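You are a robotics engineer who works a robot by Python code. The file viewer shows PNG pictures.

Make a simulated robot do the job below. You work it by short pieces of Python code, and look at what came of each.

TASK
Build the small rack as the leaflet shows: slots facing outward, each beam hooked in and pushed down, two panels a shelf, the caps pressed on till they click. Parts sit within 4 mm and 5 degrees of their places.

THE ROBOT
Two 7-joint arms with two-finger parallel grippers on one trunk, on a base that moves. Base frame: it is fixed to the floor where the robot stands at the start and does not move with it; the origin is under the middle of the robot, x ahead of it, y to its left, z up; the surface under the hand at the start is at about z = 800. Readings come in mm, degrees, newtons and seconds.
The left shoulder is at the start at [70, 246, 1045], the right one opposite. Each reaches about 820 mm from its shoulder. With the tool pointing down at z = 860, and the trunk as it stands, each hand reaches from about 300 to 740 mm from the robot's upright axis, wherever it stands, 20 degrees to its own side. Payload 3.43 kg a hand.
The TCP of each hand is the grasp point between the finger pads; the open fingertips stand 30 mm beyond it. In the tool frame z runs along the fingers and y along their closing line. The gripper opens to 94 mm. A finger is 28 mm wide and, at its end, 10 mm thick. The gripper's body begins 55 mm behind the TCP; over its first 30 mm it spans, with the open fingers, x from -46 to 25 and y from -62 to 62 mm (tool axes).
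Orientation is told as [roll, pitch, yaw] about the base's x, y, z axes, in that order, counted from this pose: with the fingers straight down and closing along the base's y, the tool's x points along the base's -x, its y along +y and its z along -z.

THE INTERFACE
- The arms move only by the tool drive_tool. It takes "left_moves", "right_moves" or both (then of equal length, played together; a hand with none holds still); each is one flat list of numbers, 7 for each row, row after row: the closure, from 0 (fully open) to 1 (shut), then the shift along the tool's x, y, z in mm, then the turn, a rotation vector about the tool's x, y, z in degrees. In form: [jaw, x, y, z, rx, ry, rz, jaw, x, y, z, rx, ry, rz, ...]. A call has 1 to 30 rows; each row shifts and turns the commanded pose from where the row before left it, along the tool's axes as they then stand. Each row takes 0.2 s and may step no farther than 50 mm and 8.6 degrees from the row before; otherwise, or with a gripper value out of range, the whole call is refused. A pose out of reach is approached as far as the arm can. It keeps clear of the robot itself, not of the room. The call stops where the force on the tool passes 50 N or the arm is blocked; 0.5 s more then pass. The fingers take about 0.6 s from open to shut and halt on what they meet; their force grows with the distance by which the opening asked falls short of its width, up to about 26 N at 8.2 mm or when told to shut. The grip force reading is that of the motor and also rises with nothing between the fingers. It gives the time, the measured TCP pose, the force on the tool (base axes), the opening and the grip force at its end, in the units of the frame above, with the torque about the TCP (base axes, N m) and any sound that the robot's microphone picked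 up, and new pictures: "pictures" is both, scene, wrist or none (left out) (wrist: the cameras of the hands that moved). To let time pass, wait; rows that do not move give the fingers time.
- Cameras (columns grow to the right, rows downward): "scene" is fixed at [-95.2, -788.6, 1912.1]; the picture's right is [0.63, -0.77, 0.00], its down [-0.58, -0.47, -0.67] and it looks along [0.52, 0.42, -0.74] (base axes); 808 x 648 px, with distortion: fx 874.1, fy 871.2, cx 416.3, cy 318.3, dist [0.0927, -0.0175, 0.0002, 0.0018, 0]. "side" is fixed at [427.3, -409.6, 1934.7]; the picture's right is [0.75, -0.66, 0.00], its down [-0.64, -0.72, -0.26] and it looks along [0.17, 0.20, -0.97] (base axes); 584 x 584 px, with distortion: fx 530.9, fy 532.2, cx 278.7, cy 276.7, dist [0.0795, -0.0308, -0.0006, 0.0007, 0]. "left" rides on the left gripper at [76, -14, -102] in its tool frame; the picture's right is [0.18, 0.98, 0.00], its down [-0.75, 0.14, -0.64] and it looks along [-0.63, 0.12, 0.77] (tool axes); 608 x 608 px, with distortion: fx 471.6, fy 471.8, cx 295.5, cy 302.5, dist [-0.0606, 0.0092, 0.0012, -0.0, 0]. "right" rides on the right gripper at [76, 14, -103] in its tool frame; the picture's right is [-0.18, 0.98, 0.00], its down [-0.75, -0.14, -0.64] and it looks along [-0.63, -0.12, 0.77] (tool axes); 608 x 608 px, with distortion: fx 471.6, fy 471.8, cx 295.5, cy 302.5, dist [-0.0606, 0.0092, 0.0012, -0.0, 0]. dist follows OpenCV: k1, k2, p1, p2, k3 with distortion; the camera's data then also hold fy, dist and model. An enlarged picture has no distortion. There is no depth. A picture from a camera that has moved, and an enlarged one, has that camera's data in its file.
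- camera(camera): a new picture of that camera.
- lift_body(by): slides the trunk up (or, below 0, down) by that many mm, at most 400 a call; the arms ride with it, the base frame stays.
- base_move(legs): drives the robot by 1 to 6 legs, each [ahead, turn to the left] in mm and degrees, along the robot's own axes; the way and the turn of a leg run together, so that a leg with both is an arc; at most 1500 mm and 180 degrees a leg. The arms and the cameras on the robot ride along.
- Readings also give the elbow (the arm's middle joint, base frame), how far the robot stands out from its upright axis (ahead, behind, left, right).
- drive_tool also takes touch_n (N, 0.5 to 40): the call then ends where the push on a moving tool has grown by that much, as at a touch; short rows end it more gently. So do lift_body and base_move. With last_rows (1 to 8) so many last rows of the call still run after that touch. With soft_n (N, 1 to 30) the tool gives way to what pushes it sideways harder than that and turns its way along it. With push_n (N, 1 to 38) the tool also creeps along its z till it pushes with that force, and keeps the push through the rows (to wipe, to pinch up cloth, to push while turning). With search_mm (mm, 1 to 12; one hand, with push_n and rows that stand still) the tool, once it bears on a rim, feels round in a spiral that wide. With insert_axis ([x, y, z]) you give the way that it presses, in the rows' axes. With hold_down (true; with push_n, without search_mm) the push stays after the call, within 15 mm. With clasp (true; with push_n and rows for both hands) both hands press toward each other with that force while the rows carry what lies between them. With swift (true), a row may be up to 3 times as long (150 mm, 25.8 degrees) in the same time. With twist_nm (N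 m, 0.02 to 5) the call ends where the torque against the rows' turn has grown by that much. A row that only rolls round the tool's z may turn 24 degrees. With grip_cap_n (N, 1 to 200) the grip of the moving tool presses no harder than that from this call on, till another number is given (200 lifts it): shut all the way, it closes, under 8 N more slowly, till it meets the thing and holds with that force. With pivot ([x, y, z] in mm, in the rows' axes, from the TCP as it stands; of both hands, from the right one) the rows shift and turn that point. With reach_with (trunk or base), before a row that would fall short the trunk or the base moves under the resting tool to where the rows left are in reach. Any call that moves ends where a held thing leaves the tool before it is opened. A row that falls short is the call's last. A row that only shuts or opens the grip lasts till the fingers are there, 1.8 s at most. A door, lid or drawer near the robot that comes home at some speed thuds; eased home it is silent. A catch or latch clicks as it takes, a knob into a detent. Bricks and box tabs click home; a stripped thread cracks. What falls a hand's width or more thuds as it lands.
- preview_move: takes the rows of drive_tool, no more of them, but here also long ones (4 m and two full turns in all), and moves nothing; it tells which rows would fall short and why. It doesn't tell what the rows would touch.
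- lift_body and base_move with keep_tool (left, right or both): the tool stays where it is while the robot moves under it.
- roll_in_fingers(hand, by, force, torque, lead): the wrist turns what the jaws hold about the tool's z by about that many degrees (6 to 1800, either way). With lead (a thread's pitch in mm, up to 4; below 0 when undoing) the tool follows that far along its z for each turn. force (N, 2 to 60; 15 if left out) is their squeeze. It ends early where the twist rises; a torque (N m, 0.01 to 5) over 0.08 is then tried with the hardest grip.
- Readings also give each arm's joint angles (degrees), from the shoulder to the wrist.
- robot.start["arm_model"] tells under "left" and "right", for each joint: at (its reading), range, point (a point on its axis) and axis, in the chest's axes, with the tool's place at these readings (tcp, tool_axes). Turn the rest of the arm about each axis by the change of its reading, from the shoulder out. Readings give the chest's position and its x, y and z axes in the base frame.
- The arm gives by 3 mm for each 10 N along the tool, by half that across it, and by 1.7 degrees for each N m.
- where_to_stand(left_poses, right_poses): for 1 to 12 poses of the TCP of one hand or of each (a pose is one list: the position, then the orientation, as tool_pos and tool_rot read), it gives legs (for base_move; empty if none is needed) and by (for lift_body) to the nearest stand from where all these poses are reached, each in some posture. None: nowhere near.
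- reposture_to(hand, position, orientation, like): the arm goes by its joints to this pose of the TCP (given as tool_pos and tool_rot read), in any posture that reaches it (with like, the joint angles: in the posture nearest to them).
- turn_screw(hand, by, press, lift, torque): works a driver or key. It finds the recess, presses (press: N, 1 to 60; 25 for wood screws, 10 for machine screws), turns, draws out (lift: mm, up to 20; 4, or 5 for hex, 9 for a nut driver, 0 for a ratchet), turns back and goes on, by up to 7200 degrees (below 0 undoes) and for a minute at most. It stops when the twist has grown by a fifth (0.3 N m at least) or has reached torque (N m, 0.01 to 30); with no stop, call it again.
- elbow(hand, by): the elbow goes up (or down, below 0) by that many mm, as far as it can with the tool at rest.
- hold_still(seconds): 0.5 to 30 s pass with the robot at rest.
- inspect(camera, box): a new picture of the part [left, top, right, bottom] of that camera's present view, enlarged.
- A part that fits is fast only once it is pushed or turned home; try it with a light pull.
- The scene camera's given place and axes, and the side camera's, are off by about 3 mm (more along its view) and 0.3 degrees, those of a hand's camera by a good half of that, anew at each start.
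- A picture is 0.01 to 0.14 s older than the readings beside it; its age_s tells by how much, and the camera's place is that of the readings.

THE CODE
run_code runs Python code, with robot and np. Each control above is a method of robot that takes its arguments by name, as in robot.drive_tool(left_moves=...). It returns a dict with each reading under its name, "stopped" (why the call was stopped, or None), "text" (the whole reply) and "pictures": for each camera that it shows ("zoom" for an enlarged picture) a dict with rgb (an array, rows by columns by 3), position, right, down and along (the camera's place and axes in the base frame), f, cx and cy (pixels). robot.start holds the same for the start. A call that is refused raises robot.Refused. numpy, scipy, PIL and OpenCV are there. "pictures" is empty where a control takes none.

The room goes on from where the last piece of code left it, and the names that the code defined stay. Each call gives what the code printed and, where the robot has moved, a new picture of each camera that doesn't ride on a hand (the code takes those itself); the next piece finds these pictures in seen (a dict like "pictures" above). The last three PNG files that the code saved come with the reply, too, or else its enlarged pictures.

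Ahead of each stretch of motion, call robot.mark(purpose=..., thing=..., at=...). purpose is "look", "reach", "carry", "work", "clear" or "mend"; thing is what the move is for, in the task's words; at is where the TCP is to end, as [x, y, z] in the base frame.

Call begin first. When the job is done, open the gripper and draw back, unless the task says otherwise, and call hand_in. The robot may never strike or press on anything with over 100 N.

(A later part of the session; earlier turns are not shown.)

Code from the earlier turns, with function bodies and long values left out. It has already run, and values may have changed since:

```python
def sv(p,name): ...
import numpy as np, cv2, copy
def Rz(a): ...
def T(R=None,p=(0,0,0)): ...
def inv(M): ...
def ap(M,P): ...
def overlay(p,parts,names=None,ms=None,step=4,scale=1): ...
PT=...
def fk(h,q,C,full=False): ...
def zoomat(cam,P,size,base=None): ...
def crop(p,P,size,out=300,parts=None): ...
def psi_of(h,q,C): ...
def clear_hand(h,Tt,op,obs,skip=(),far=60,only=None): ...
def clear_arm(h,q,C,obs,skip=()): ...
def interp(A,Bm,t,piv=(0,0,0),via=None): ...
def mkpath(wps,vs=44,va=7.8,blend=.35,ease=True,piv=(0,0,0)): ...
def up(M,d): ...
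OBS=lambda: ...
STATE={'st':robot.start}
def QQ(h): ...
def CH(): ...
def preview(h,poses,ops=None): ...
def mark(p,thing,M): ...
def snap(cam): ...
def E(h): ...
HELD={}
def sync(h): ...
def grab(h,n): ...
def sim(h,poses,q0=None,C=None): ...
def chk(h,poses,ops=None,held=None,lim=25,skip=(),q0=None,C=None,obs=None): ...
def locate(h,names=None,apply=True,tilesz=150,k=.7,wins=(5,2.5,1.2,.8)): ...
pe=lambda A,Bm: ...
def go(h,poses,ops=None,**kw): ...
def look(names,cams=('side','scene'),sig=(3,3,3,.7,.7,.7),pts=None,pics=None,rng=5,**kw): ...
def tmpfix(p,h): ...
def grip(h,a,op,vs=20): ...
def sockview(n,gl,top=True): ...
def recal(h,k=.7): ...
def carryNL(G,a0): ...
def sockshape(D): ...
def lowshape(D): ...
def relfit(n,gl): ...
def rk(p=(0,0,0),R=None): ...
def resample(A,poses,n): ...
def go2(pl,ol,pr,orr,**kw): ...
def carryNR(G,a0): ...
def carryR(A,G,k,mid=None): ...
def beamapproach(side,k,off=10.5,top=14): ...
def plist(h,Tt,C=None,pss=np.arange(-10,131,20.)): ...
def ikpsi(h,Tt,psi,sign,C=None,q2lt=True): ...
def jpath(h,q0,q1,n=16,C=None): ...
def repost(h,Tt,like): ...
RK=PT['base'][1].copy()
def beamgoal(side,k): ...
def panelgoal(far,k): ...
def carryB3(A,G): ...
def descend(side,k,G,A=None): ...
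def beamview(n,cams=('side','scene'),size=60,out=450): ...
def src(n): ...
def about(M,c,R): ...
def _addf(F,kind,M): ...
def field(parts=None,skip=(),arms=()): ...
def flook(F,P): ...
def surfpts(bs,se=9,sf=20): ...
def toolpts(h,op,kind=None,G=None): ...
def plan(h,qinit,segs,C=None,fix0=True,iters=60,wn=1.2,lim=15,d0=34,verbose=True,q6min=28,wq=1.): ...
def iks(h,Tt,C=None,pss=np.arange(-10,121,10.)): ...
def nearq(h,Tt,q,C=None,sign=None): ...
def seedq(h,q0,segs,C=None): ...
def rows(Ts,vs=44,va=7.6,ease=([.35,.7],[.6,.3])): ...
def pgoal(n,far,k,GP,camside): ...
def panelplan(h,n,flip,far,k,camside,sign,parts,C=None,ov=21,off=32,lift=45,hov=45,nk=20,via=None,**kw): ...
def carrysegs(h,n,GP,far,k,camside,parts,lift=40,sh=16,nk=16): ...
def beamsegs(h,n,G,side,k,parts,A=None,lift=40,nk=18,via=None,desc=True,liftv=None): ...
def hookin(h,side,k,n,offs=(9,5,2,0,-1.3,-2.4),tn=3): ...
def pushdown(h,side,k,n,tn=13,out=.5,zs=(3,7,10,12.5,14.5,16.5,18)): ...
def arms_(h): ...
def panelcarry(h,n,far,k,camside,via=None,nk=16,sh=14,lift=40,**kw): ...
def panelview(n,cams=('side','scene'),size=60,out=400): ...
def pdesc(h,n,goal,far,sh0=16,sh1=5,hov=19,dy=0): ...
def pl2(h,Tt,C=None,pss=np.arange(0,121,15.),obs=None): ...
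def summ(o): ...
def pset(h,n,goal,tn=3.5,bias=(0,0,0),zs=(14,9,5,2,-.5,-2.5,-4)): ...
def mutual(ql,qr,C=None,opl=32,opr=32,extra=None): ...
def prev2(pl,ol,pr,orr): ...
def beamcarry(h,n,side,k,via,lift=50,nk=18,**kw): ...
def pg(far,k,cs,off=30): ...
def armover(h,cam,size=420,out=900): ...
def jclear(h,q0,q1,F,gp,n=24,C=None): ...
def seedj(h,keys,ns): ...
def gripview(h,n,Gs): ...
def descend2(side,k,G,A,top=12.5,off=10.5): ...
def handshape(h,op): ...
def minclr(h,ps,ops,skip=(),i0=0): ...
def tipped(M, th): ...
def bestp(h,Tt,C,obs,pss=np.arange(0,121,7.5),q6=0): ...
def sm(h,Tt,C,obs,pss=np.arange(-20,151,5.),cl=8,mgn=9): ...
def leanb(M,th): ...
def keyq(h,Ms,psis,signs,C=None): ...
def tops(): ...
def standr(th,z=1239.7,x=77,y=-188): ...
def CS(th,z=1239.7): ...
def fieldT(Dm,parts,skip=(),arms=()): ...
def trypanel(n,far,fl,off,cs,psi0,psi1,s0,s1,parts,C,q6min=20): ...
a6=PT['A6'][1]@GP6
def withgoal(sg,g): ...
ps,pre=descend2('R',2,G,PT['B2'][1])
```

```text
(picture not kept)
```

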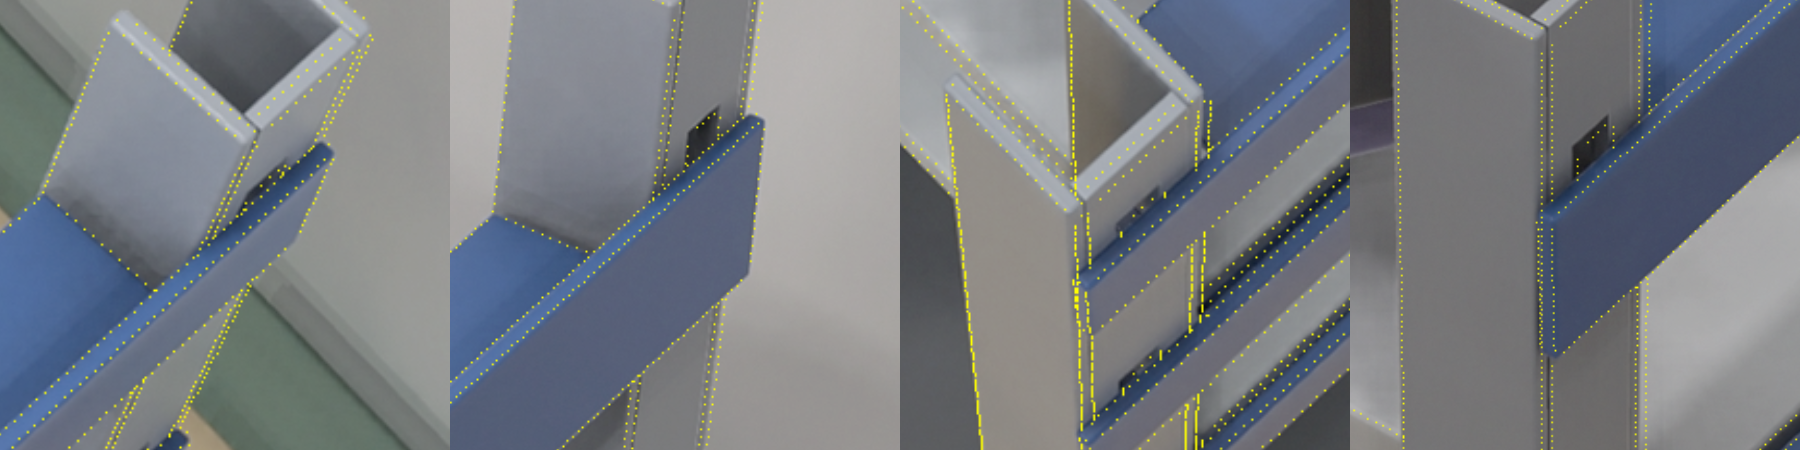

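```python
HELD.pop('left',None)
A=E('left');q=QQ('left');Tt,Ms,axs,pts=fk('left',q,CH(),True);W=pts[5];print('wrist',np.round(ap(inv(RK),W)))
res_=[]
for op in (26,40):
 for dx in (0,-10,-20):
  for dy in (-4,0,4,8):
   for yaw in (0,2,4,6):
    rz=op/2-7
    Bq=up(about(A,W,Rz(yaw)),[dx,dy,rz])
    ps=[interp(up(A,rz*.7),Bq,.5),Bq,up(Bq,12),up(Bq,25),up(Bq,45),up(Bq,70)]
    qs,m=sim('left',ps)
    ch=min(clear_hand('left',P_,op,OBS(),far=30)[0] for P_ in ps[1:]);ca=min(clear_arm('left',q_,CH(),OBS())[0] for q_ in qs[:3])
    res_.append((min(ch[0],ca[0]+4),op,dx,dy,yaw,ch,ca))
res_.sort(key=lambda x:-x[0])
for x in res_[:8]:print(x)
```

```text
wrist [-184.   33.  269.]
(3.5, 26, -20, -4, 6, (3.5, 'B2'), (22.5, 'P4'))
(3.5, 40, -20, -4, 6, (3.5, 'B2'), (22.5, 'P4'))
(3.2, 26, -10, -4, 6, (3.2, 'B2'), (19.9, 'P4'))
(3.1, 40, -10, -4, 6, (3.1, 'B2'), (19.9, 'P4'))
(2.8, 26, 0, -4, 6, (2.8, 'B2'), (17.7, 'P4'))
(2.8, 40, 0, -4, 6, (2.8, 'B2'), (17.7, 'P4'))
(1.7, 40, 0, 0, 6, (1.7, 'B6'), (15.7, 'P4'))
(1.6, 26, 0, 0, 6, (1.6, 'B6'), (15.7, 'P4'))
at 311 s; pictures: none, as the robot has not moved
```

```python
res_=[];op=30;rz=7
for dx in (0,-12):
  for yaw in (8,10,12,14,17):
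   for dyk in (-3,0,3,6):
    for roll in (0,8):
     dy=-(yaw-2)*1.9+dyk
     Bq=up(about(A,W,Rz(yaw)),[dx,dy,rz])@T(Rz(roll))
     ps=[interp(up(A,rz*.7),Bq,.5),Bq,up(Bq,12),up(Bq,25),up(Bq,45),up(Bq,70)]
     qs,m=sim('left',ps)
     ch=min(clear_hand('left',P_,op,OBS(),far=30)[0] for P_ in ps[1:]);ca=min(clear_arm('left',q_,CH(),OBS())[0] for q_ in qs[:3])
     res_.append((min(ch[0],ca[0]+4),dx,round(dy,1),yaw,roll,ch,ca,clear_hand('left',ps[0],op,OBS(),far=30)[0]))
res_.sort(key=lambda x:-x[0])
for x in res_[:14]:print(x)
```

```text
(11.0, -12, -31.5, 17, 0, (11.0, 'B2'), (32.5, 'P4'), (10.2, 'B2'))
(10.6, 0, -31.5, 17, 0, (10.6, 'B2'), (30.0, 'P4'), (10.2, 'B2'))
(10.0, 0, -28.5, 17, 0, (10.0, 'B6'), (28.7, 'P4'), (10.2, 'B6'))
(9.9, 0, -31.5, 17, 8, (9.9, 'B6'), (30.0, 'P4'), (11.2, 'B6'))
(9.5, 0, -25.8, 14, 8, (9.5, 'B6'), (27.4, 'P4'), (11.2, 'B2'))
(9.5, 0, -22.8, 14, 0, (9.5, 'B6'), (26.1, 'P4'), (10.2, 'B2'))
(9.5, -12, -28.5, 17, 0, (9.5, 'B6'), (31.2, 'P4'), (9.9, 'B6'))
(9.4, -12, -31.5, 17, 8, (9.4, 'B6'), (32.5, 'P4'), (11.0, 'B6'))
(9.2, -12, -25.8, 14, 0, (9.2, 'B2'), (29.9, 'P4'), (10.2, 'B2'))
(9.1, -12, -22.8, 14, 0, (9.1, 'B6'), (28.6, 'P4'), (10.2, 'B2'))
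(9.0, -12, -25.8, 14, 8, (9.0, 'B6'), (29.9, 'P4'), (11.3, 'B2'))
(8.8, 0, -25.8, 14, 0, (8.8, 'B2'), (27.4, 'P4'), (10.2, 'B2'))
(8.8, -12, -19.0, 12, 0, (8.8, 'B6'), (26.9, 'P4'), (10.2, 'B2'))
(8.5, 0, -19.0, 12, 0, (8.5, 'B2'), (24.4, 'P4'), (10.2, 'B2'))
at 311 s; pictures: none, as the robot has not moved
```

```python
Bq=up(about(A,W,Rz(14)),[-6,-24,7])@T(Rz(3))
ps0=[A,up(A,2.5)]+mkpath([up(A,2.5),interp(up(A,5),Bq,.5),Bq,up(Bq,35),up(Bq,75)],vs=26,va=4.5,blend=.25,ease=False)
qs,m=sim('left',ps0);F2=field(PT,arms=arms_('right'));gp=toolpts('left',30)
park=T(Rz(22)@Bq[:3,:3],[560,70,1200])
sg=[dict(n=8,goal=park,F=F2,g=gp,start=ps0[-1])]
p=plan('left',seedc('left',qs[-1],sg),sg,d0=45,q6min=15);pshow(p)
psL=[A,up(A,2.5)]+mkpath([up(A,2.5),interp(up(A,5),Bq,.5),Bq,up(Bq,35)],vs=22,va=4.5,blend=.25,ease=([.6],[1]))+mkpath([up(Bq,35),up(Bq,75)]+p['T'][1:],vs=42,blend=.3,ease=([.7],[.6,.3]))
opsL=[20,30]+[30]*(len(psL)-2)
chk('left',psL[2:],30,lim=25)
for i in range(2,10):print(i,clear_hand('left',psL[i],30,OBS())[:2])
Tm=locate('right');print(pe(E('right'),a6));b=STATE['hand'];sv(overlay(b,PT),'a.png')
```

```text
plan cost 16 it 10 clr 26 arm 50 marg (6.6, 'q3@8') null 11 len 6.7 q [ 39. -13. 130.  82. -27.  38. 114.] [ 29.  30. 140. 131. -31.  67. 117.]
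[ 690. -161. 1184.] [ 1.  -0.3 -0. ] [0.3 1.  0.1] [ 42.  -8. 130.  90. -24.  45. 111.] [26. 50.]
[ 675. -132. 1199.] [ 1.  -0.2 -0. ] [0.2 1.  0.1] [ 42.  -3. 130.  97. -23.  51. 109.] [39. 50.]
[ 658. -104. 1209.] [ 1.  -0.2 -0. ] [0.2 1.  0.1] [ 42.   2. 130. 103. -24.  56. 108.] [35. 50.]
[ 638.  -75. 1214.] [ 1.  -0.1 -0. ] [0.1 1.  0.1] [ 41.   7. 130. 110. -26.  61. 108.] [37. 50.]
[ 618.  -45. 1214.] [ 1.  -0.1 -0. ] [0.1 1.  0.1] [ 39.  12. 131. 116. -29.  65. 109.] [36. 50.]
[ 598.  -13. 1210.] [ 1. -0. -0.] [0.  1.  0.1] [ 37.  17. 133. 121. -31.  68. 111.] [32. 50.]
[ 579.   24. 1204.] [1. 0. 0.] [-0.   1.   0.1] [ 33.  23. 135. 126. -33.  68. 113.] [35. 50.]
[ 560.   70. 1200.] [1.  0.1 0. ] [-0.1  1.   0. ] [ 29.  30. 140. 131. -31.  67. 117.] [67. 50.]
rows 15 margin (1.3, 'q3@14') maxstep 8 min|q6| 19
  hand-B6 9.6@3; hand-B2 10.8@1; arm-P4 20.3@0; hand-P1 22.8@3; hand-P4 23.9@2
  q first [ 39.1  -5.5 122.9  77.9 -13.3  19.4 122.3] last [ 22.6  22.9 145.7 130.9 -30.1  64.8 108.3] psi [149, 155, 162, 164, 162, 159, 155, 152, 151, 150, 150, 150, 150, 149, 149]
2 [(12.3, 'B6'), (12.5, 'B2')]
3 [(10.8, 'B2'), (10.9, 'B6')]
4 [(10.2, 'B6'), (12.1, 'B2')]
5 [(9.6, 'B6'), (11.5, 'B2')]
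6 [(13.4, 'B6'), (16.6, 'B2')]
7 [(25.3, 'P1'), (25.3, 'P4')]
8 [(29.0, 'P4'), (51.8, 'P1')]
9 [(38.8, 'P4'), (60.0, 'B2')]
A6:424/0.04 C2:93/0.13
seen-tracked [-2.41 -2.1  -1.17] [0.07 0.22 0.07] seen-read [-2.01 -1.6  -1.07] [0.07 0.22 0.07]
[-0.74 -1.34 93.83] [-0.25  0.16  0.06]
at 311 s; pictures: z.png, a.png
```

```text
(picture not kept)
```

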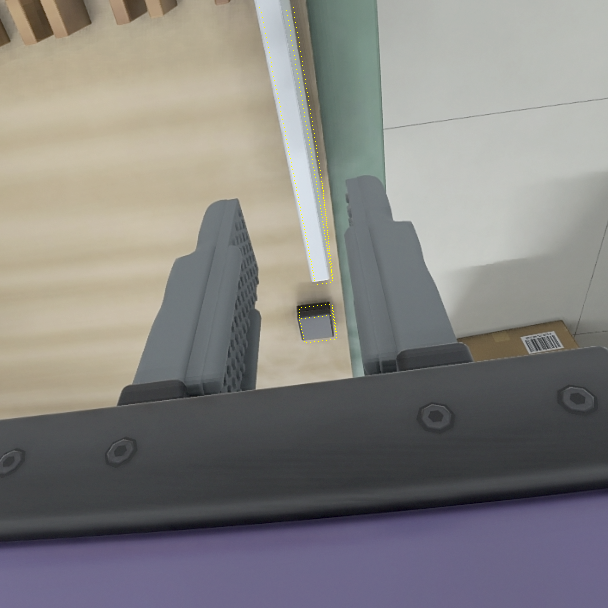

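```python
ps0=[A,up(A,2.5)]+mkpath([up(A,2.5),interp(up(A,5),Bq,.5),Bq,up(Bq,35)],vs=22,va=4.5,blend=.25,ease=([.6],[1]))
qs,m=sim('left',ps0);print(m)
park=fk('left',[72,42,108,112,8,52,92],CH());print(np.round(park,2))
sg=[dict(n=10,goal=park,F=F2,g=gp,start=ps0[-1])]
p=plan('left',seedj('left',[qs[-1],[60,10,115,95,-10,45,110],[72,42,108,112,8,52,92]],[5,5]),sg,d0=40,q6min=15);pshow(p)
psL=ps0+mkpath([ps0[-1]]+p['T'][1:],vs=42,blend=.3,ease=([.55,.8],[.6,.3]))
opsL=[20,30]+[30]*(len(psL)-2)
chk('left',psL[2:],30,lim=25)
psR=[E('right')]*8+mkpath([E('right'),up(a6,30)],vs=14,ease=([.4,.7],[.6,.3]));print(len(psL),len(psR))
prev2(psL,opsL,psR,32)
```

```text
(9.2, 'q2@5')
[[   0.3    0.1    1.   639.7]
 [   0.7   -0.7   -0.1   59.2]
 [   0.7    0.7   -0.2 1187.2]
 [   0.     0.     0.     1. ]]
plan cost 10 it 7 clr 18 arm 24 marg (9.8, 'q2@0') null 1 len 6.3 q [ 35. -13. 131.  80. -30.  32. 117.] [ 58.  37. 123. 112.   7.  57.  77.]
[ 706. -175. 1150.] [ 1.  -0.3 -0. ] [0.3 0.9 0.1] [ 41.  -9. 128.  82. -24.  38. 112.] [18. 28.]
[ 706. -156. 1169.] [ 1.  -0.3 -0. ] [0.3 0.9 0.2] [ 46.  -5. 127.  85. -19.  42. 107.] [30. 24.]
[ 703. -133. 1183.] [ 1.  -0.3 -0.1] [0.3 0.9 0.3] [ 49.  -1. 126.  89. -15.  46. 103.] [31. 29.]
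[ 699. -108. 1192.] [ 1.  -0.3 -0.1] [0.3 0.9 0.3] [ 52.   4. 126.  92. -11.  49.  98.] [34. 37.]
[ 693.  -81. 1199.] [ 1.  -0.3 -0.1] [0.3 0.9 0.4] [ 54.   9. 125.  96.  -8.  51.  95.] [27. 50.]
[ 685.  -54. 1200.] [ 1.  -0.2 -0.1] [0.3 0.8 0.5] [ 55.  14. 125.  99.  -4.  53.  91.] [29. 50.]
[ 675.  -26. 1199.] [ 1.  -0.2 -0.2] [0.3 0.8 0.5] [ 56.  20. 124. 103.  -1.  55.  87.] [33. 50.]
[ 664.    3. 1196.] [ 1.  -0.2 -0.2] [0.3 0.8 0.6] [ 57.  26. 124. 106.   2.  56.  84.] [41. 50.]
[ 652.   31. 1191.] [ 1.  -0.2 -0.2] [0.3 0.7 0.6] [ 58.  31. 124. 109.   4.  56.  81.] [51. 50.]
[ 640.   59. 1187.] [ 1.  -0.1 -0.2] [0.3 0.7 0.7] [ 58.  37. 123. 112.   7.  57.  77.] [71. 50.]
rows 14 margin (9.2, 'q2@3') maxstep 8 min|q6| 19
  hand-B6 9.6@3; hand-B2 10.8@1; hand-P4 16.1@5; arm-P4 20.3@0; hand-P1 22.8@3
  q first [ 39.1  -5.5 122.9  77.9 -13.3  19.4 122.3] last [ 58.3  36.9 123.2 112.    7.2  56.7  77.4] psi [149, 155, 162, 164, 162, 156, 148, 141, 135, 130, 125, 121, 119, 118]
16 15
preview: every row is in reach
at 311 s; pictures: scene, side
```

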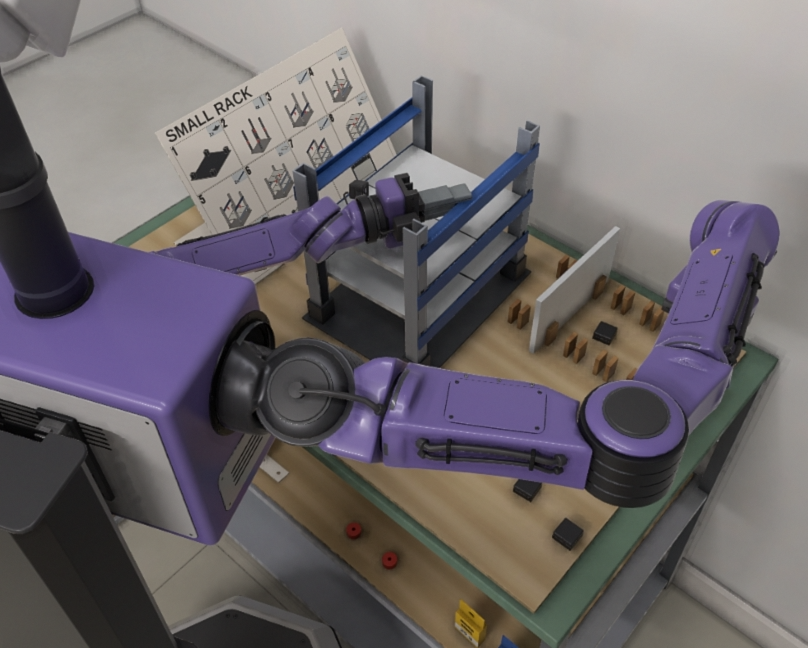

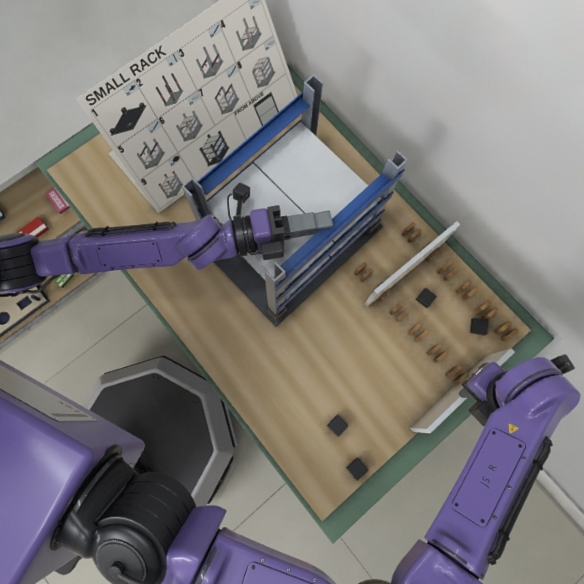

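```python
mark('clear','beam for the top shelf, right side',psL[-1])
r=go2(psL,opsL,psR,32)
look(['B2','P1','P2'],sig=(2,2,2,.7,.7,.5),rng=2);print(pe(PT['B2'][1],beamgoal('R',2)));tops()
Tm=locate('right');print(pe(E('right'),a6));b=STATE['hand'];sv(overlay(b,PT),'b.png')
```

```text
t 314.6 left stop: None pos [ 635.5   60.  1192.7] F [ 0.4 -0.4  0.3] M [ 0.   -0.02 -0.01] op 30.3 grip 0.1 q [ 66.  40. 116. 113.   8.  56.  83.] psi 111
   err [-4.2  0.8  5.5] [ 1.04  0.27 -0.  ]
t 314.6 right stop: None pos [ 698.5 -597.6  975.2] F [-0.9 -0.3  0. ] M [-0.02 -0.01  0.02] op 31.5 grip 0.1 q [118.  86.  47.  81.  68.  90. -12.] psi 78
   err [1.7 2.  0.1] [-0.   -0.1   0.01]
B2 moved [-0.47 -0.61 -0.02] [ 0.16 -0.15  0.03] sd  [0.18 0.12 0.23 0.24 0.08 0.03]  scene:1476/0.04 side:824/0.13 alts [(75.3, 0.0), (75.1, 0.1), (75.1, 0.1), (74.9, 0.2), (74.9, 0.4), (74.8, 0.2)]
P1 moved [ 0.04  0.01 -0.18] [-0.01 -0.01 -0.22] sd  [0.4  0.38 0.21 0.08 0.08 0.26]  scene:844/0.15 side:873/0.12 alts [(74.7, 0.0), (74.6, 0.1), (74.6, 0.1), (74.6, 0.0), (74.5, 0.1), (74.5, 0.1)]
P2 moved [-0.04  0.02 -0.25] [-0.02  0.05  0.09] sd  [0.6  0.31 0.32 0.06 0.11 0.3 ]  scene:1119/0.05 side:418/0.17 alts [(60.1, 0.0), (60.1, 0.0), (60.1, 0.0), (60.0, 0.2), (59.6, 0.3), (59.1, 0.2)]
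[-0.19 -0.38  0.61] [-1.26 -0.2  -0.1 ]
P1 [-139.8 -100.2    5.6] [-139.8 -100.2  315.6] [   0.    -0.  -179.8]
P2 [ 140.  -100.1    5.4] [ 140.3 -100.1  315.4] [  -0.1   -0.  -179.7]
P3 [139.5 100.1   5.3] [140.4 100.9 315.3] [-0.1  0.2  1.6]
P4 [-139.8  100.7    5.5] [-139.8  100.9  315.5] [-0.  -0.   1.3]
A6:584/0.05 C2:6/0.01
seen-tracked [ 0.94 -0.19  1.31] [0.01 0.12 0.  ] seen-read [-0.8  -2.22  1.26] [ 0.01  0.22 -0.01]
[ 0.66 -0.13 30.92] [0.01 0.08 0.  ]
at 315 s; pictures: scene, side, z.png, b.png
```

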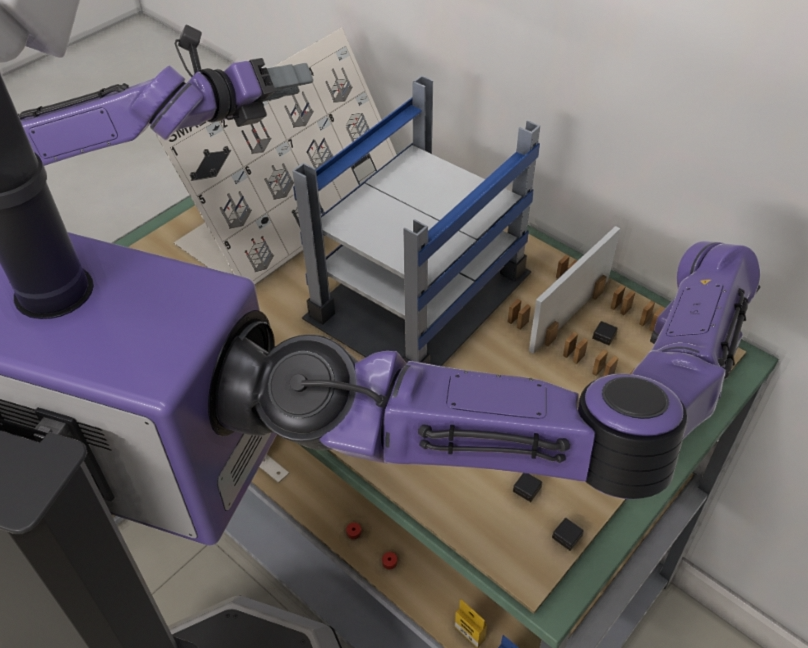

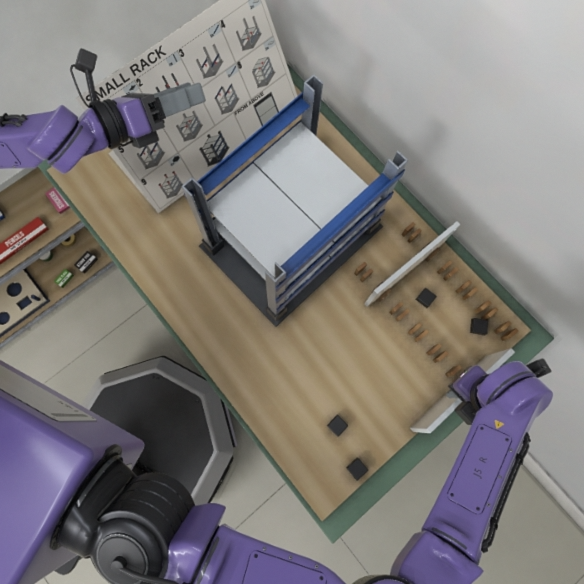

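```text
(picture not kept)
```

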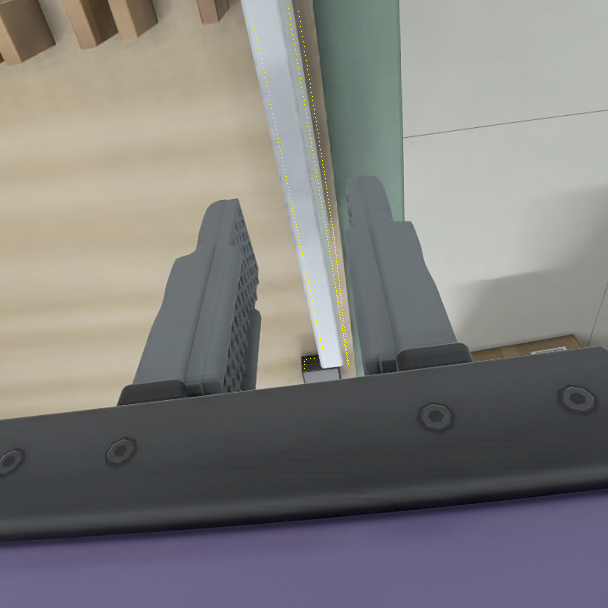

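```python
mark('reach','far panel for the top shelf',a6)
ps=[up(a6,22),up(a6,11),up(a6,3),a6]
r=go('right',ps,[32,30,26,22])
Tm=locate('right');print(pe(E('right'),a6))
```

```text
t 315.7 right stop: None pos [ 696.6 -597.2  945.3] F [ 0.   0.2 -0.6] M [-0.03  0.01  0.01] op 22.3 grip 0.0 q [114.  84.  45.  79.  73.  83. -10.] psi 73
   err [-0.2  2.4  0.1] [0.   0.   0.11]
A6:478/0.03
seen-tracked [-2.49 -0.63  2.7 ] [0.03 0.31 0.06] seen-read [-2.33 -3.06  2.55] [ 0.03  0.31 -0.05]
[-1.74 -0.44  1.89] [0.02 0.22 0.04]
at 316 s; pictures: scene, side, z.png
```

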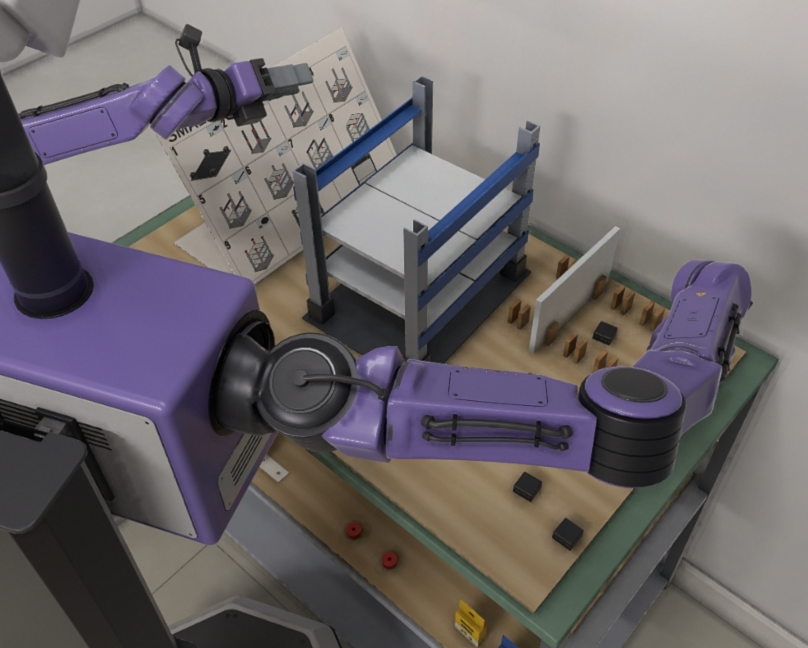

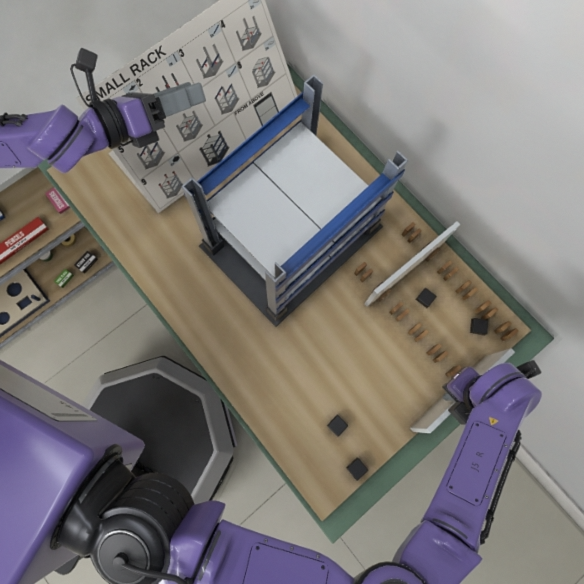

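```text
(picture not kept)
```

```python
r=go('right',[a6]*2,[15,0])
grab('right','A6');G=HELD['right'][1]
sg,gp_=carrysegs('right','A6',G,1,2,1,PT,lift=90,sh=14,nk=18)
F=field(PT,skip=['A6'],arms=arms_('left'))
for s in sg:s['F']=F
sg[1]['goal']=up(sg[1]['goal'],12)
sg2=withgoal(sg,gp_@G)
ks=keyq('right',[s['goal'] for s in sg2],[85,25,25,25],[1]*4)
mid=(ks[0]+ks[1])/2+np.array([10,0,0,5,0,0,0])
Qi=seedj('right',[QQ('right'),ks[0],mid,ks[1],ks[2],ks[3]],[2,9,9,sg2[2]['n'],1])
p=plan('right',Qi,sg2,q6min=20,wn=2.5);p['T'][0]=E('right');pshow(p,2)
ps=rows(p['T'][:21],ease=([.1,.2,.35,.55],[.6,.3]));chk('right',ps,0);qs,m=sim('right',ps+p['T'][21:]);print(round(psi_of('right',qs[-1],CH())),clear_arm('right',qs[-1],CH(),OBS(),['A6'])[0]);preview('right',ps,0)
print(min(mutual(QQ('left'),q) for q in qs))
sv(snap('right'),'a.png')
```

```text
t 316.5 right stop: None pos [ 698.6 -596.6  944. ] F [-1.8 -1.3  3.9] M [-0.05  0.04  0.02] op 9.6 grip 26.0 q [114.  83.  45.  79.  73.  83. -10.] psi 72
   err [ 1.8  3.  -1.1] [-0.1  -0.4   0.01]
plan cost 26 it 5 clr 18 arm 9 marg (22.3, 'q4@20') null 3 len 19.2 q [114.  83.  45.  79.  73.  83. -10.] [121.  16.  29. 114. -18. 110.  20.]
[ 697. -600.  990.] [ 0.  0. -1.] [ 1. -0.  0.] [121.  86.  47.  81.  66.  94. -14.] [99. 50.]
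[ 707. -581. 1059.] [ 0. -0. -1.] [1. 0. 0.] [127.  86.  51.  84.  57. 106. -17.] [67. 50.]
[ 729. -522. 1088.] [ 0.1 -0.1 -1. ] [1.  0.1 0.1] [127.  79.  52.  90.  53. 103.  -8.] [82. 50.]
[ 744. -457. 1110.] [ 0.3 -0.3 -0.9] [0.9 0.2 0.2] [127.  71.  53.  97.  46. 101.  -0.] [72. 50.]
[ 749. -394. 1132.] [ 0.5 -0.3 -0.8] [0.9 0.4 0.3] [127.  63.  52. 102.  38. 101.   6.] [58. 50.]
[ 746. -337. 1154.] [ 0.6 -0.4 -0.7] [0.7 0.6 0.4] [129.  54.  50. 108.  28. 103.  10.] [54. 50.]
[ 736. -286. 1175.] [ 0.8 -0.4 -0.5] [0.6 0.7 0.4] [131.  45.  47. 112.  19. 105.  12.] [30. 50.]
[ 720. -238. 1188.] [ 0.9 -0.3 -0.3] [0.4 0.9 0.3] [132.  36.  43. 116.   9. 107.  13.] [26. 50.]
[ 702. -196. 1189.] [ 1.  -0.2 -0.1] [0.2 1.  0.2] [133.  28.  39. 119.   0. 108.  13.] [34. 50.]
[ 687. -168. 1173.] [ 1. -0. -0.] [0. 1. 0.] [133.  22.  35. 122.  -9. 108.  14.] [27. 50.]
[ 688. -164. 1116.] [1. 0. 0.] [-0.  1. -0.] [125.  17.  30. 119. -16. 111.  19.] [99. 21.]
rows 23 margin (22.3, 'q4@21') maxstep 9 min|q6| 84
  part-hold 1.9@0; part-table 4.1@0; hand-P1 11.5@22
  q first [114.9  83.9  45.2  78.9  72.4  84.2 -10.8] last [129.9  20.3  32.5 121.7 -13.9 109.3  14.7] psi [73, 77, 86, 85, 80, 74, 68, 62, 55, 48, 42, 38]
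37 (8.1, 'P1')
preview: every row is in reach
67.93856429801653
at 316 s; pictures: scene, side, a.png
```

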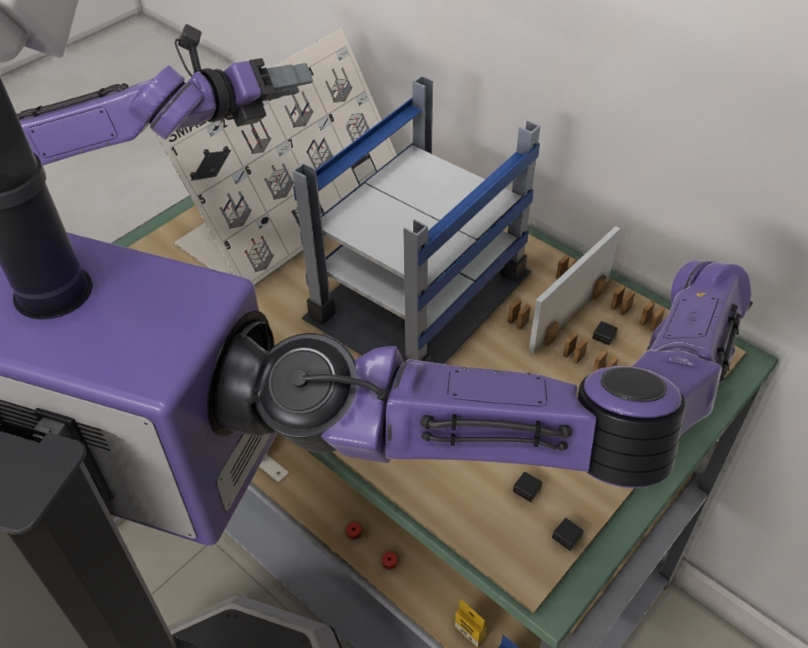

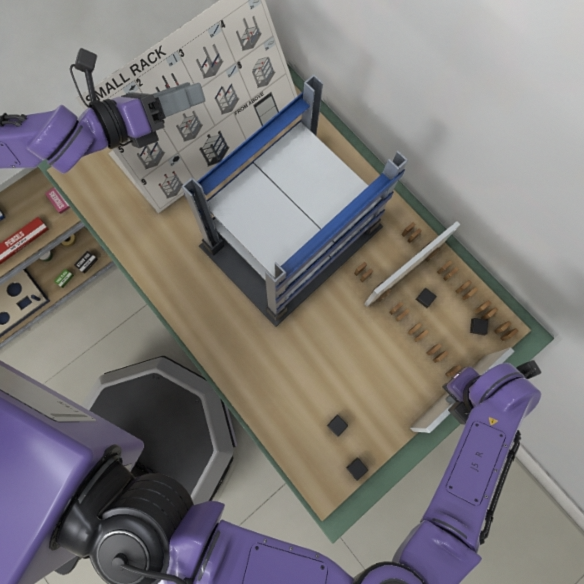

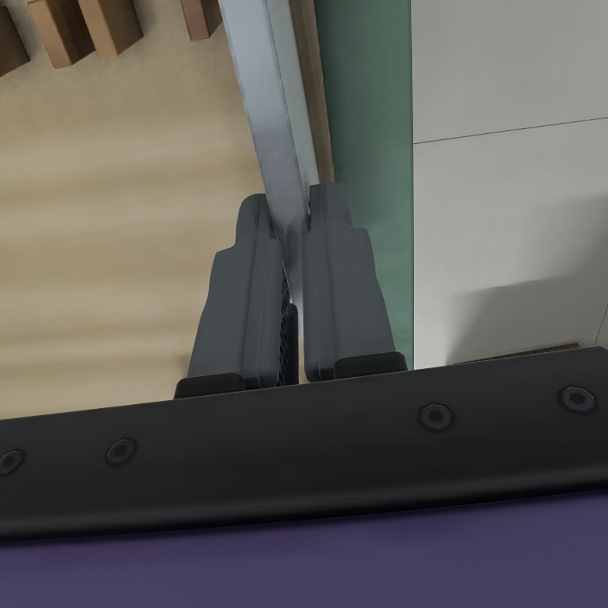

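```python
mark('carry','far panel for the top shelf',ps[-1])
r=go('right',ps,0); sync('right')
top=p['T'][20]@inv(G);goalA6=gp_
look('A6',sig=(5,5,4,2,2,2),rng=6);print('vs top',pe(PT['A6'][1],top));panelview('A6')
```

```text
t 321.7 right stop: None pos [ 684.3 -163.7 1150.4] F [ 0.5  0.9 -1.4] M [-0.07  0.14  0.03] op 9.6 grip 26.0 q [129.  20.  32. 122. -14. 110.  15.] psi 38
   err [ 0.7  0.8 -1.6] [-0.09 -0.3   0.04]
A6 moved [ 1.13 -2.1   0.28] [ 0.39  0.03 -0.1 ] sd  [0.44 0.4  1.2  0.43 0.34 0.17]  scene:72/0.07 side:276/0.11 alts [(31.5, 0.0), (31.5, 0.3), (31.3, 0.4), (31.2, 0.5), (31.0, 0.8), (27.3, 1.8)]
vs top [ 1.39 -1.73 -0.19] [ 0.33 -0.16 -0.08]
at 322 s; pictures: scene, side, z.png, a.png
```

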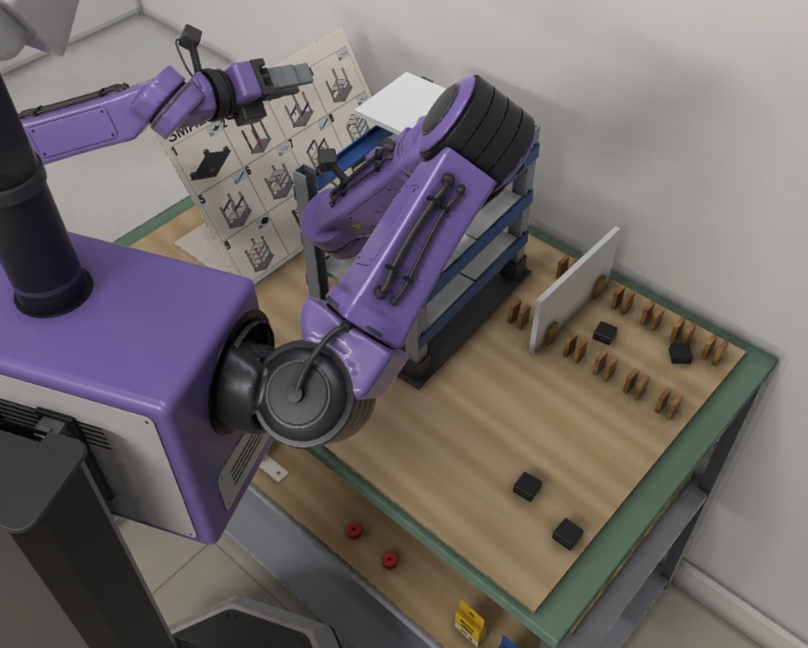

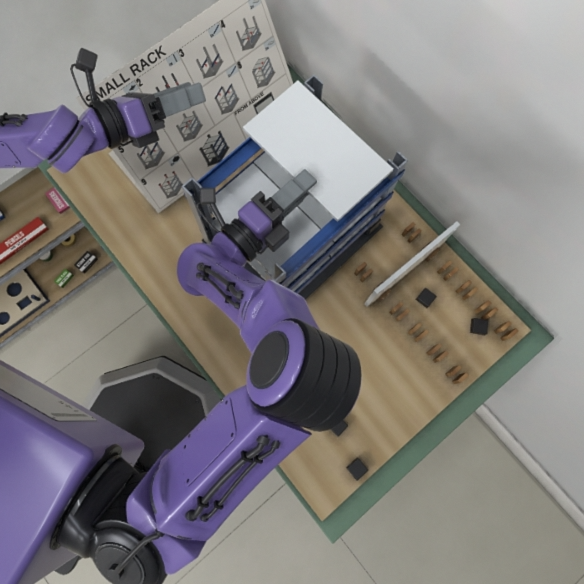

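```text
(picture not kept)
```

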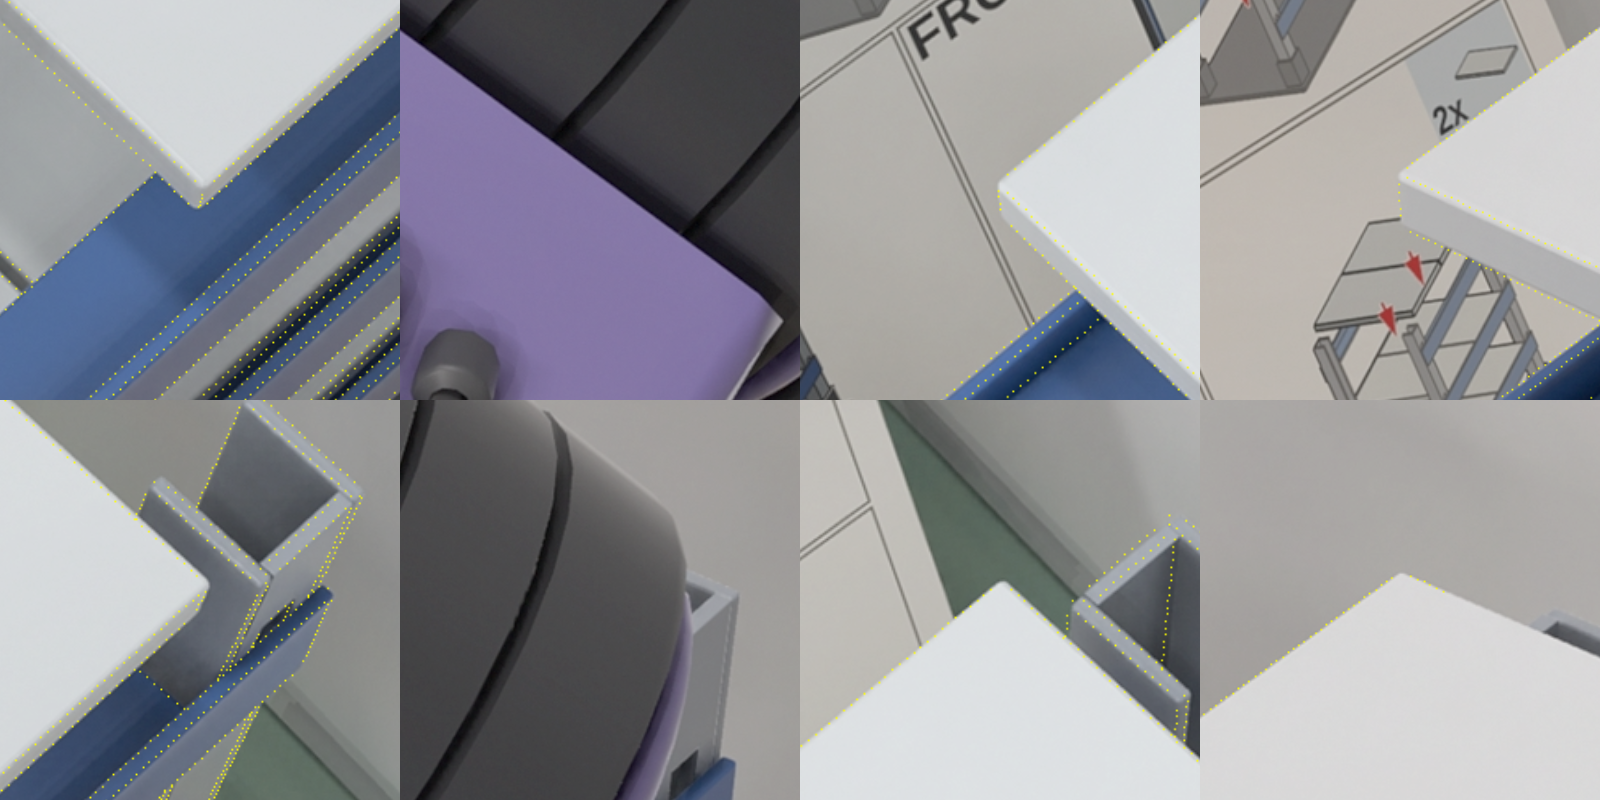

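```python
yl=ap(inv(RK),PT['B6'][1][:3,3])[1];yr=ap(inv(RK),PT['B2'][1][:3,3])[1];print(yl,yr,(yl+yr)/2)
ps,pre=pdesc('right','A6',goalA6,1,sh0=13,sh1=4,hov=19)
G=HELD['right'][1]
chk('right',ps,0);print(minclr('right',ps,0));preview('right',ps,0)
print([np.round(ap(inv(RK),(P_@inv(G))[:3,3]),1).tolist() for P_ in ps])
qs,m=sim('right',ps);chk('right',[up(goalA6,8)@G,goalA6@G],0,q0=qs[-1])
P=ap(PT['P1'][1],[0,0,310]);z=zoomat('side',P,200);z['occ']={};im=crop(z,P,200,700);sv(im,'a.png')
```

```text
112.89419351534254 -112.66828194452407 0.11295578540923401
rows 4 margin (22.8, 'q4@0') maxstep 2 min|q6| 110
  part-P3 7.1@3; part-P2 7.2@3; part-B2 8.7@3; part-B6 9.3@3; hand-P1 11.8@0; hand-B2 15.2@3; hand-P4 16.4@2; arm-P1 18.6@3
  q first [128.9  19.5  32.1 121.2 -14.7 110.   15.1] last [123.1  17.4  30.4 116.6 -17.3 110.2  17.6] psi [38, 37, 37, 37]
(7.1, 'P3', 3)
preview: every row is in reach
[[47.1, -1.3, 333.3], [49.3, -0.3, 319.2], [54.3, 0.0, 304.6], [59.0, 0.0, 298.5]]
rows 2 margin (29.1, 'q4@0') maxstep 2 min|q6| 110
  part-B2 -0.6@1; part-B6 -0.1@1; part-P3 3.0@0; part-P2 3.2@0; arm-P1 9.3@1; hand-B2 15.0@0; hand-P4 16.2@0; hand-B6 17.9@1; hand-P1 19.0@0
  q first [121.3  16.8  30.  114.9 -18.1 110.2  18.4] last [120.1  16.2  29.6 114.2 -18.6 110.7  18.9] psi [37, 36]
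at 322 s; pictures: scene, side, a.png
```

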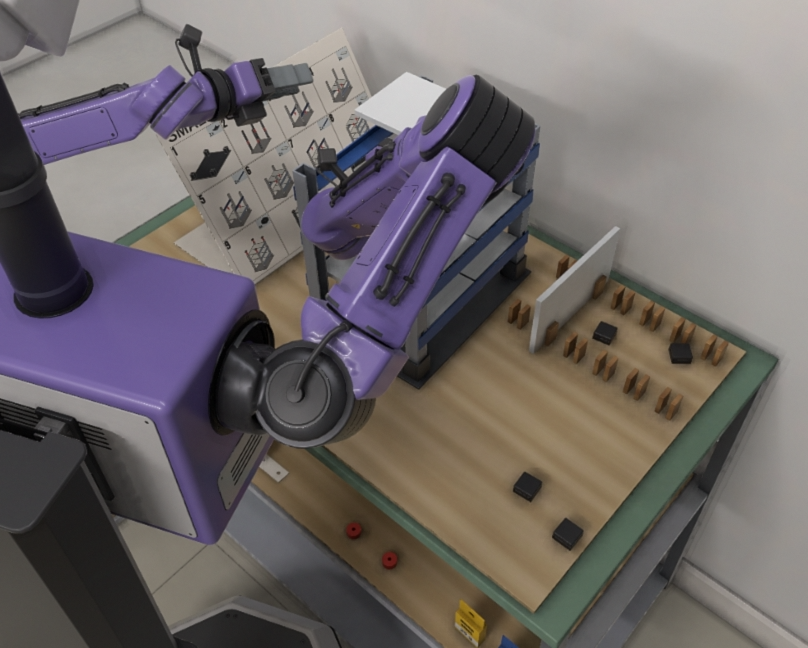

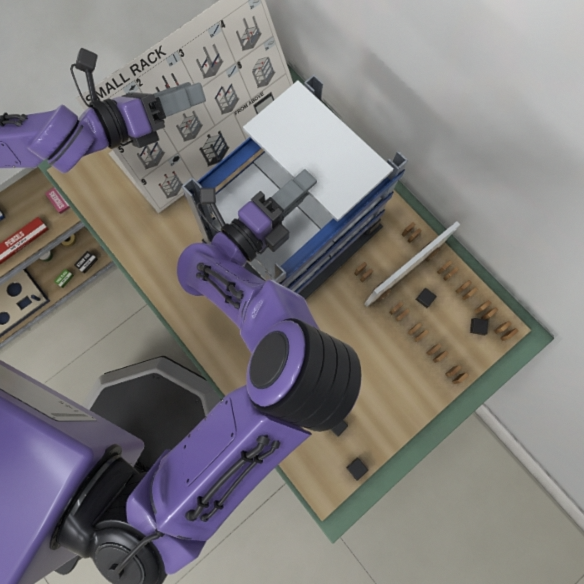

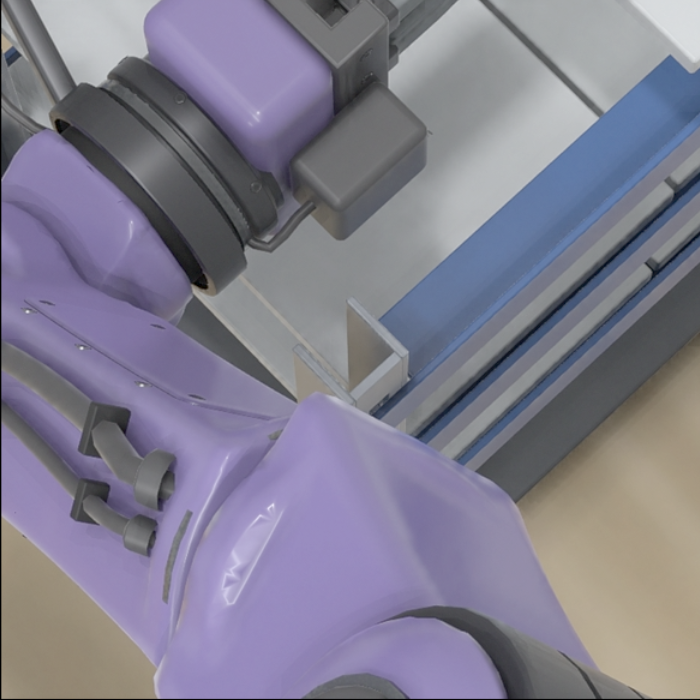

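```python
r=go('right',ps,0);sync('right')
look('A6',sig=(3,3,2,1,1,1),rng=4);print('vs pre',pe(PT['A6'][1],pre),np.round(ap(inv(RK),PT['A6'][1][:3,3]),2));panelview('A6')
z=zoomat('side',P,200);z['occ']={};im=crop(z,P,200,600);sv(im,'b.png')
```

```text
t 323.0 right stop: None pos [ 696.1 -158.3 1108.2] F [ 0.4 -0.5 -1.4] M [-0.05  0.13 -0.01] op 9.6 grip 26.3 q [123.  16.  30. 116. -17. 111.  18.] psi 37
   err [-0.7  3.8 -2.2] [ 0.19 -0.18 -0.16]
A6 moved [-1.08  1.97  1.31] [-0.09 -0.35 -0.22] sd  [0.38 0.33 0.95 0.32 0.35 0.15]  scene:40/0.13 side:286/0.08 alts [(30.1, 0.0), (30.1, 0.1), (30.0, 0.7), (29.9, 0.8), (29.7, 0.9), (18.4, 2.3)]
vs pre [-1.08  1.97  1.31] [-0.09 -0.35 -0.22] [ 58.    2.  299.8]
at 323 s; pictures: scene, side, z.png, a.png, b.png
```

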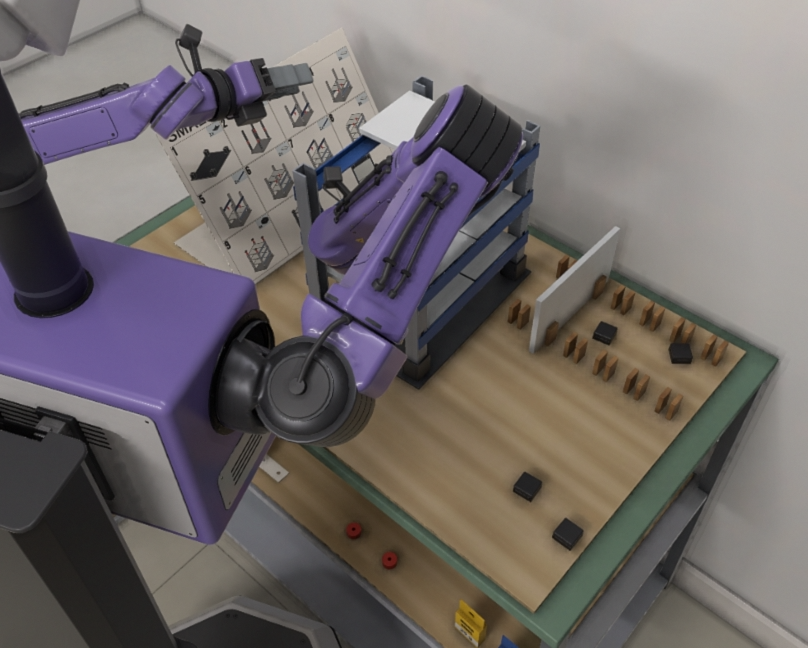

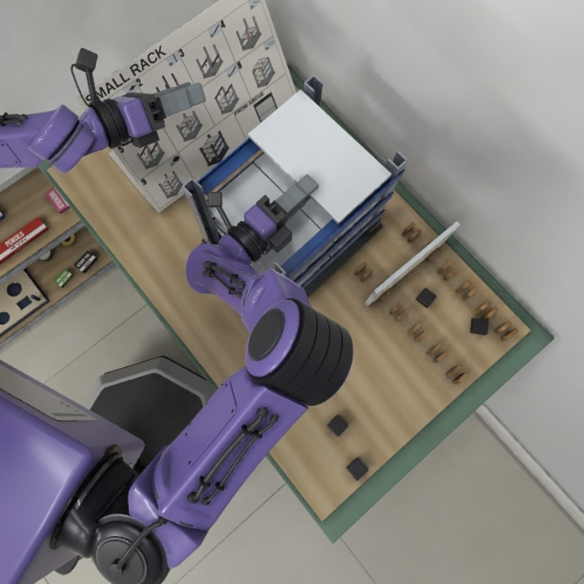

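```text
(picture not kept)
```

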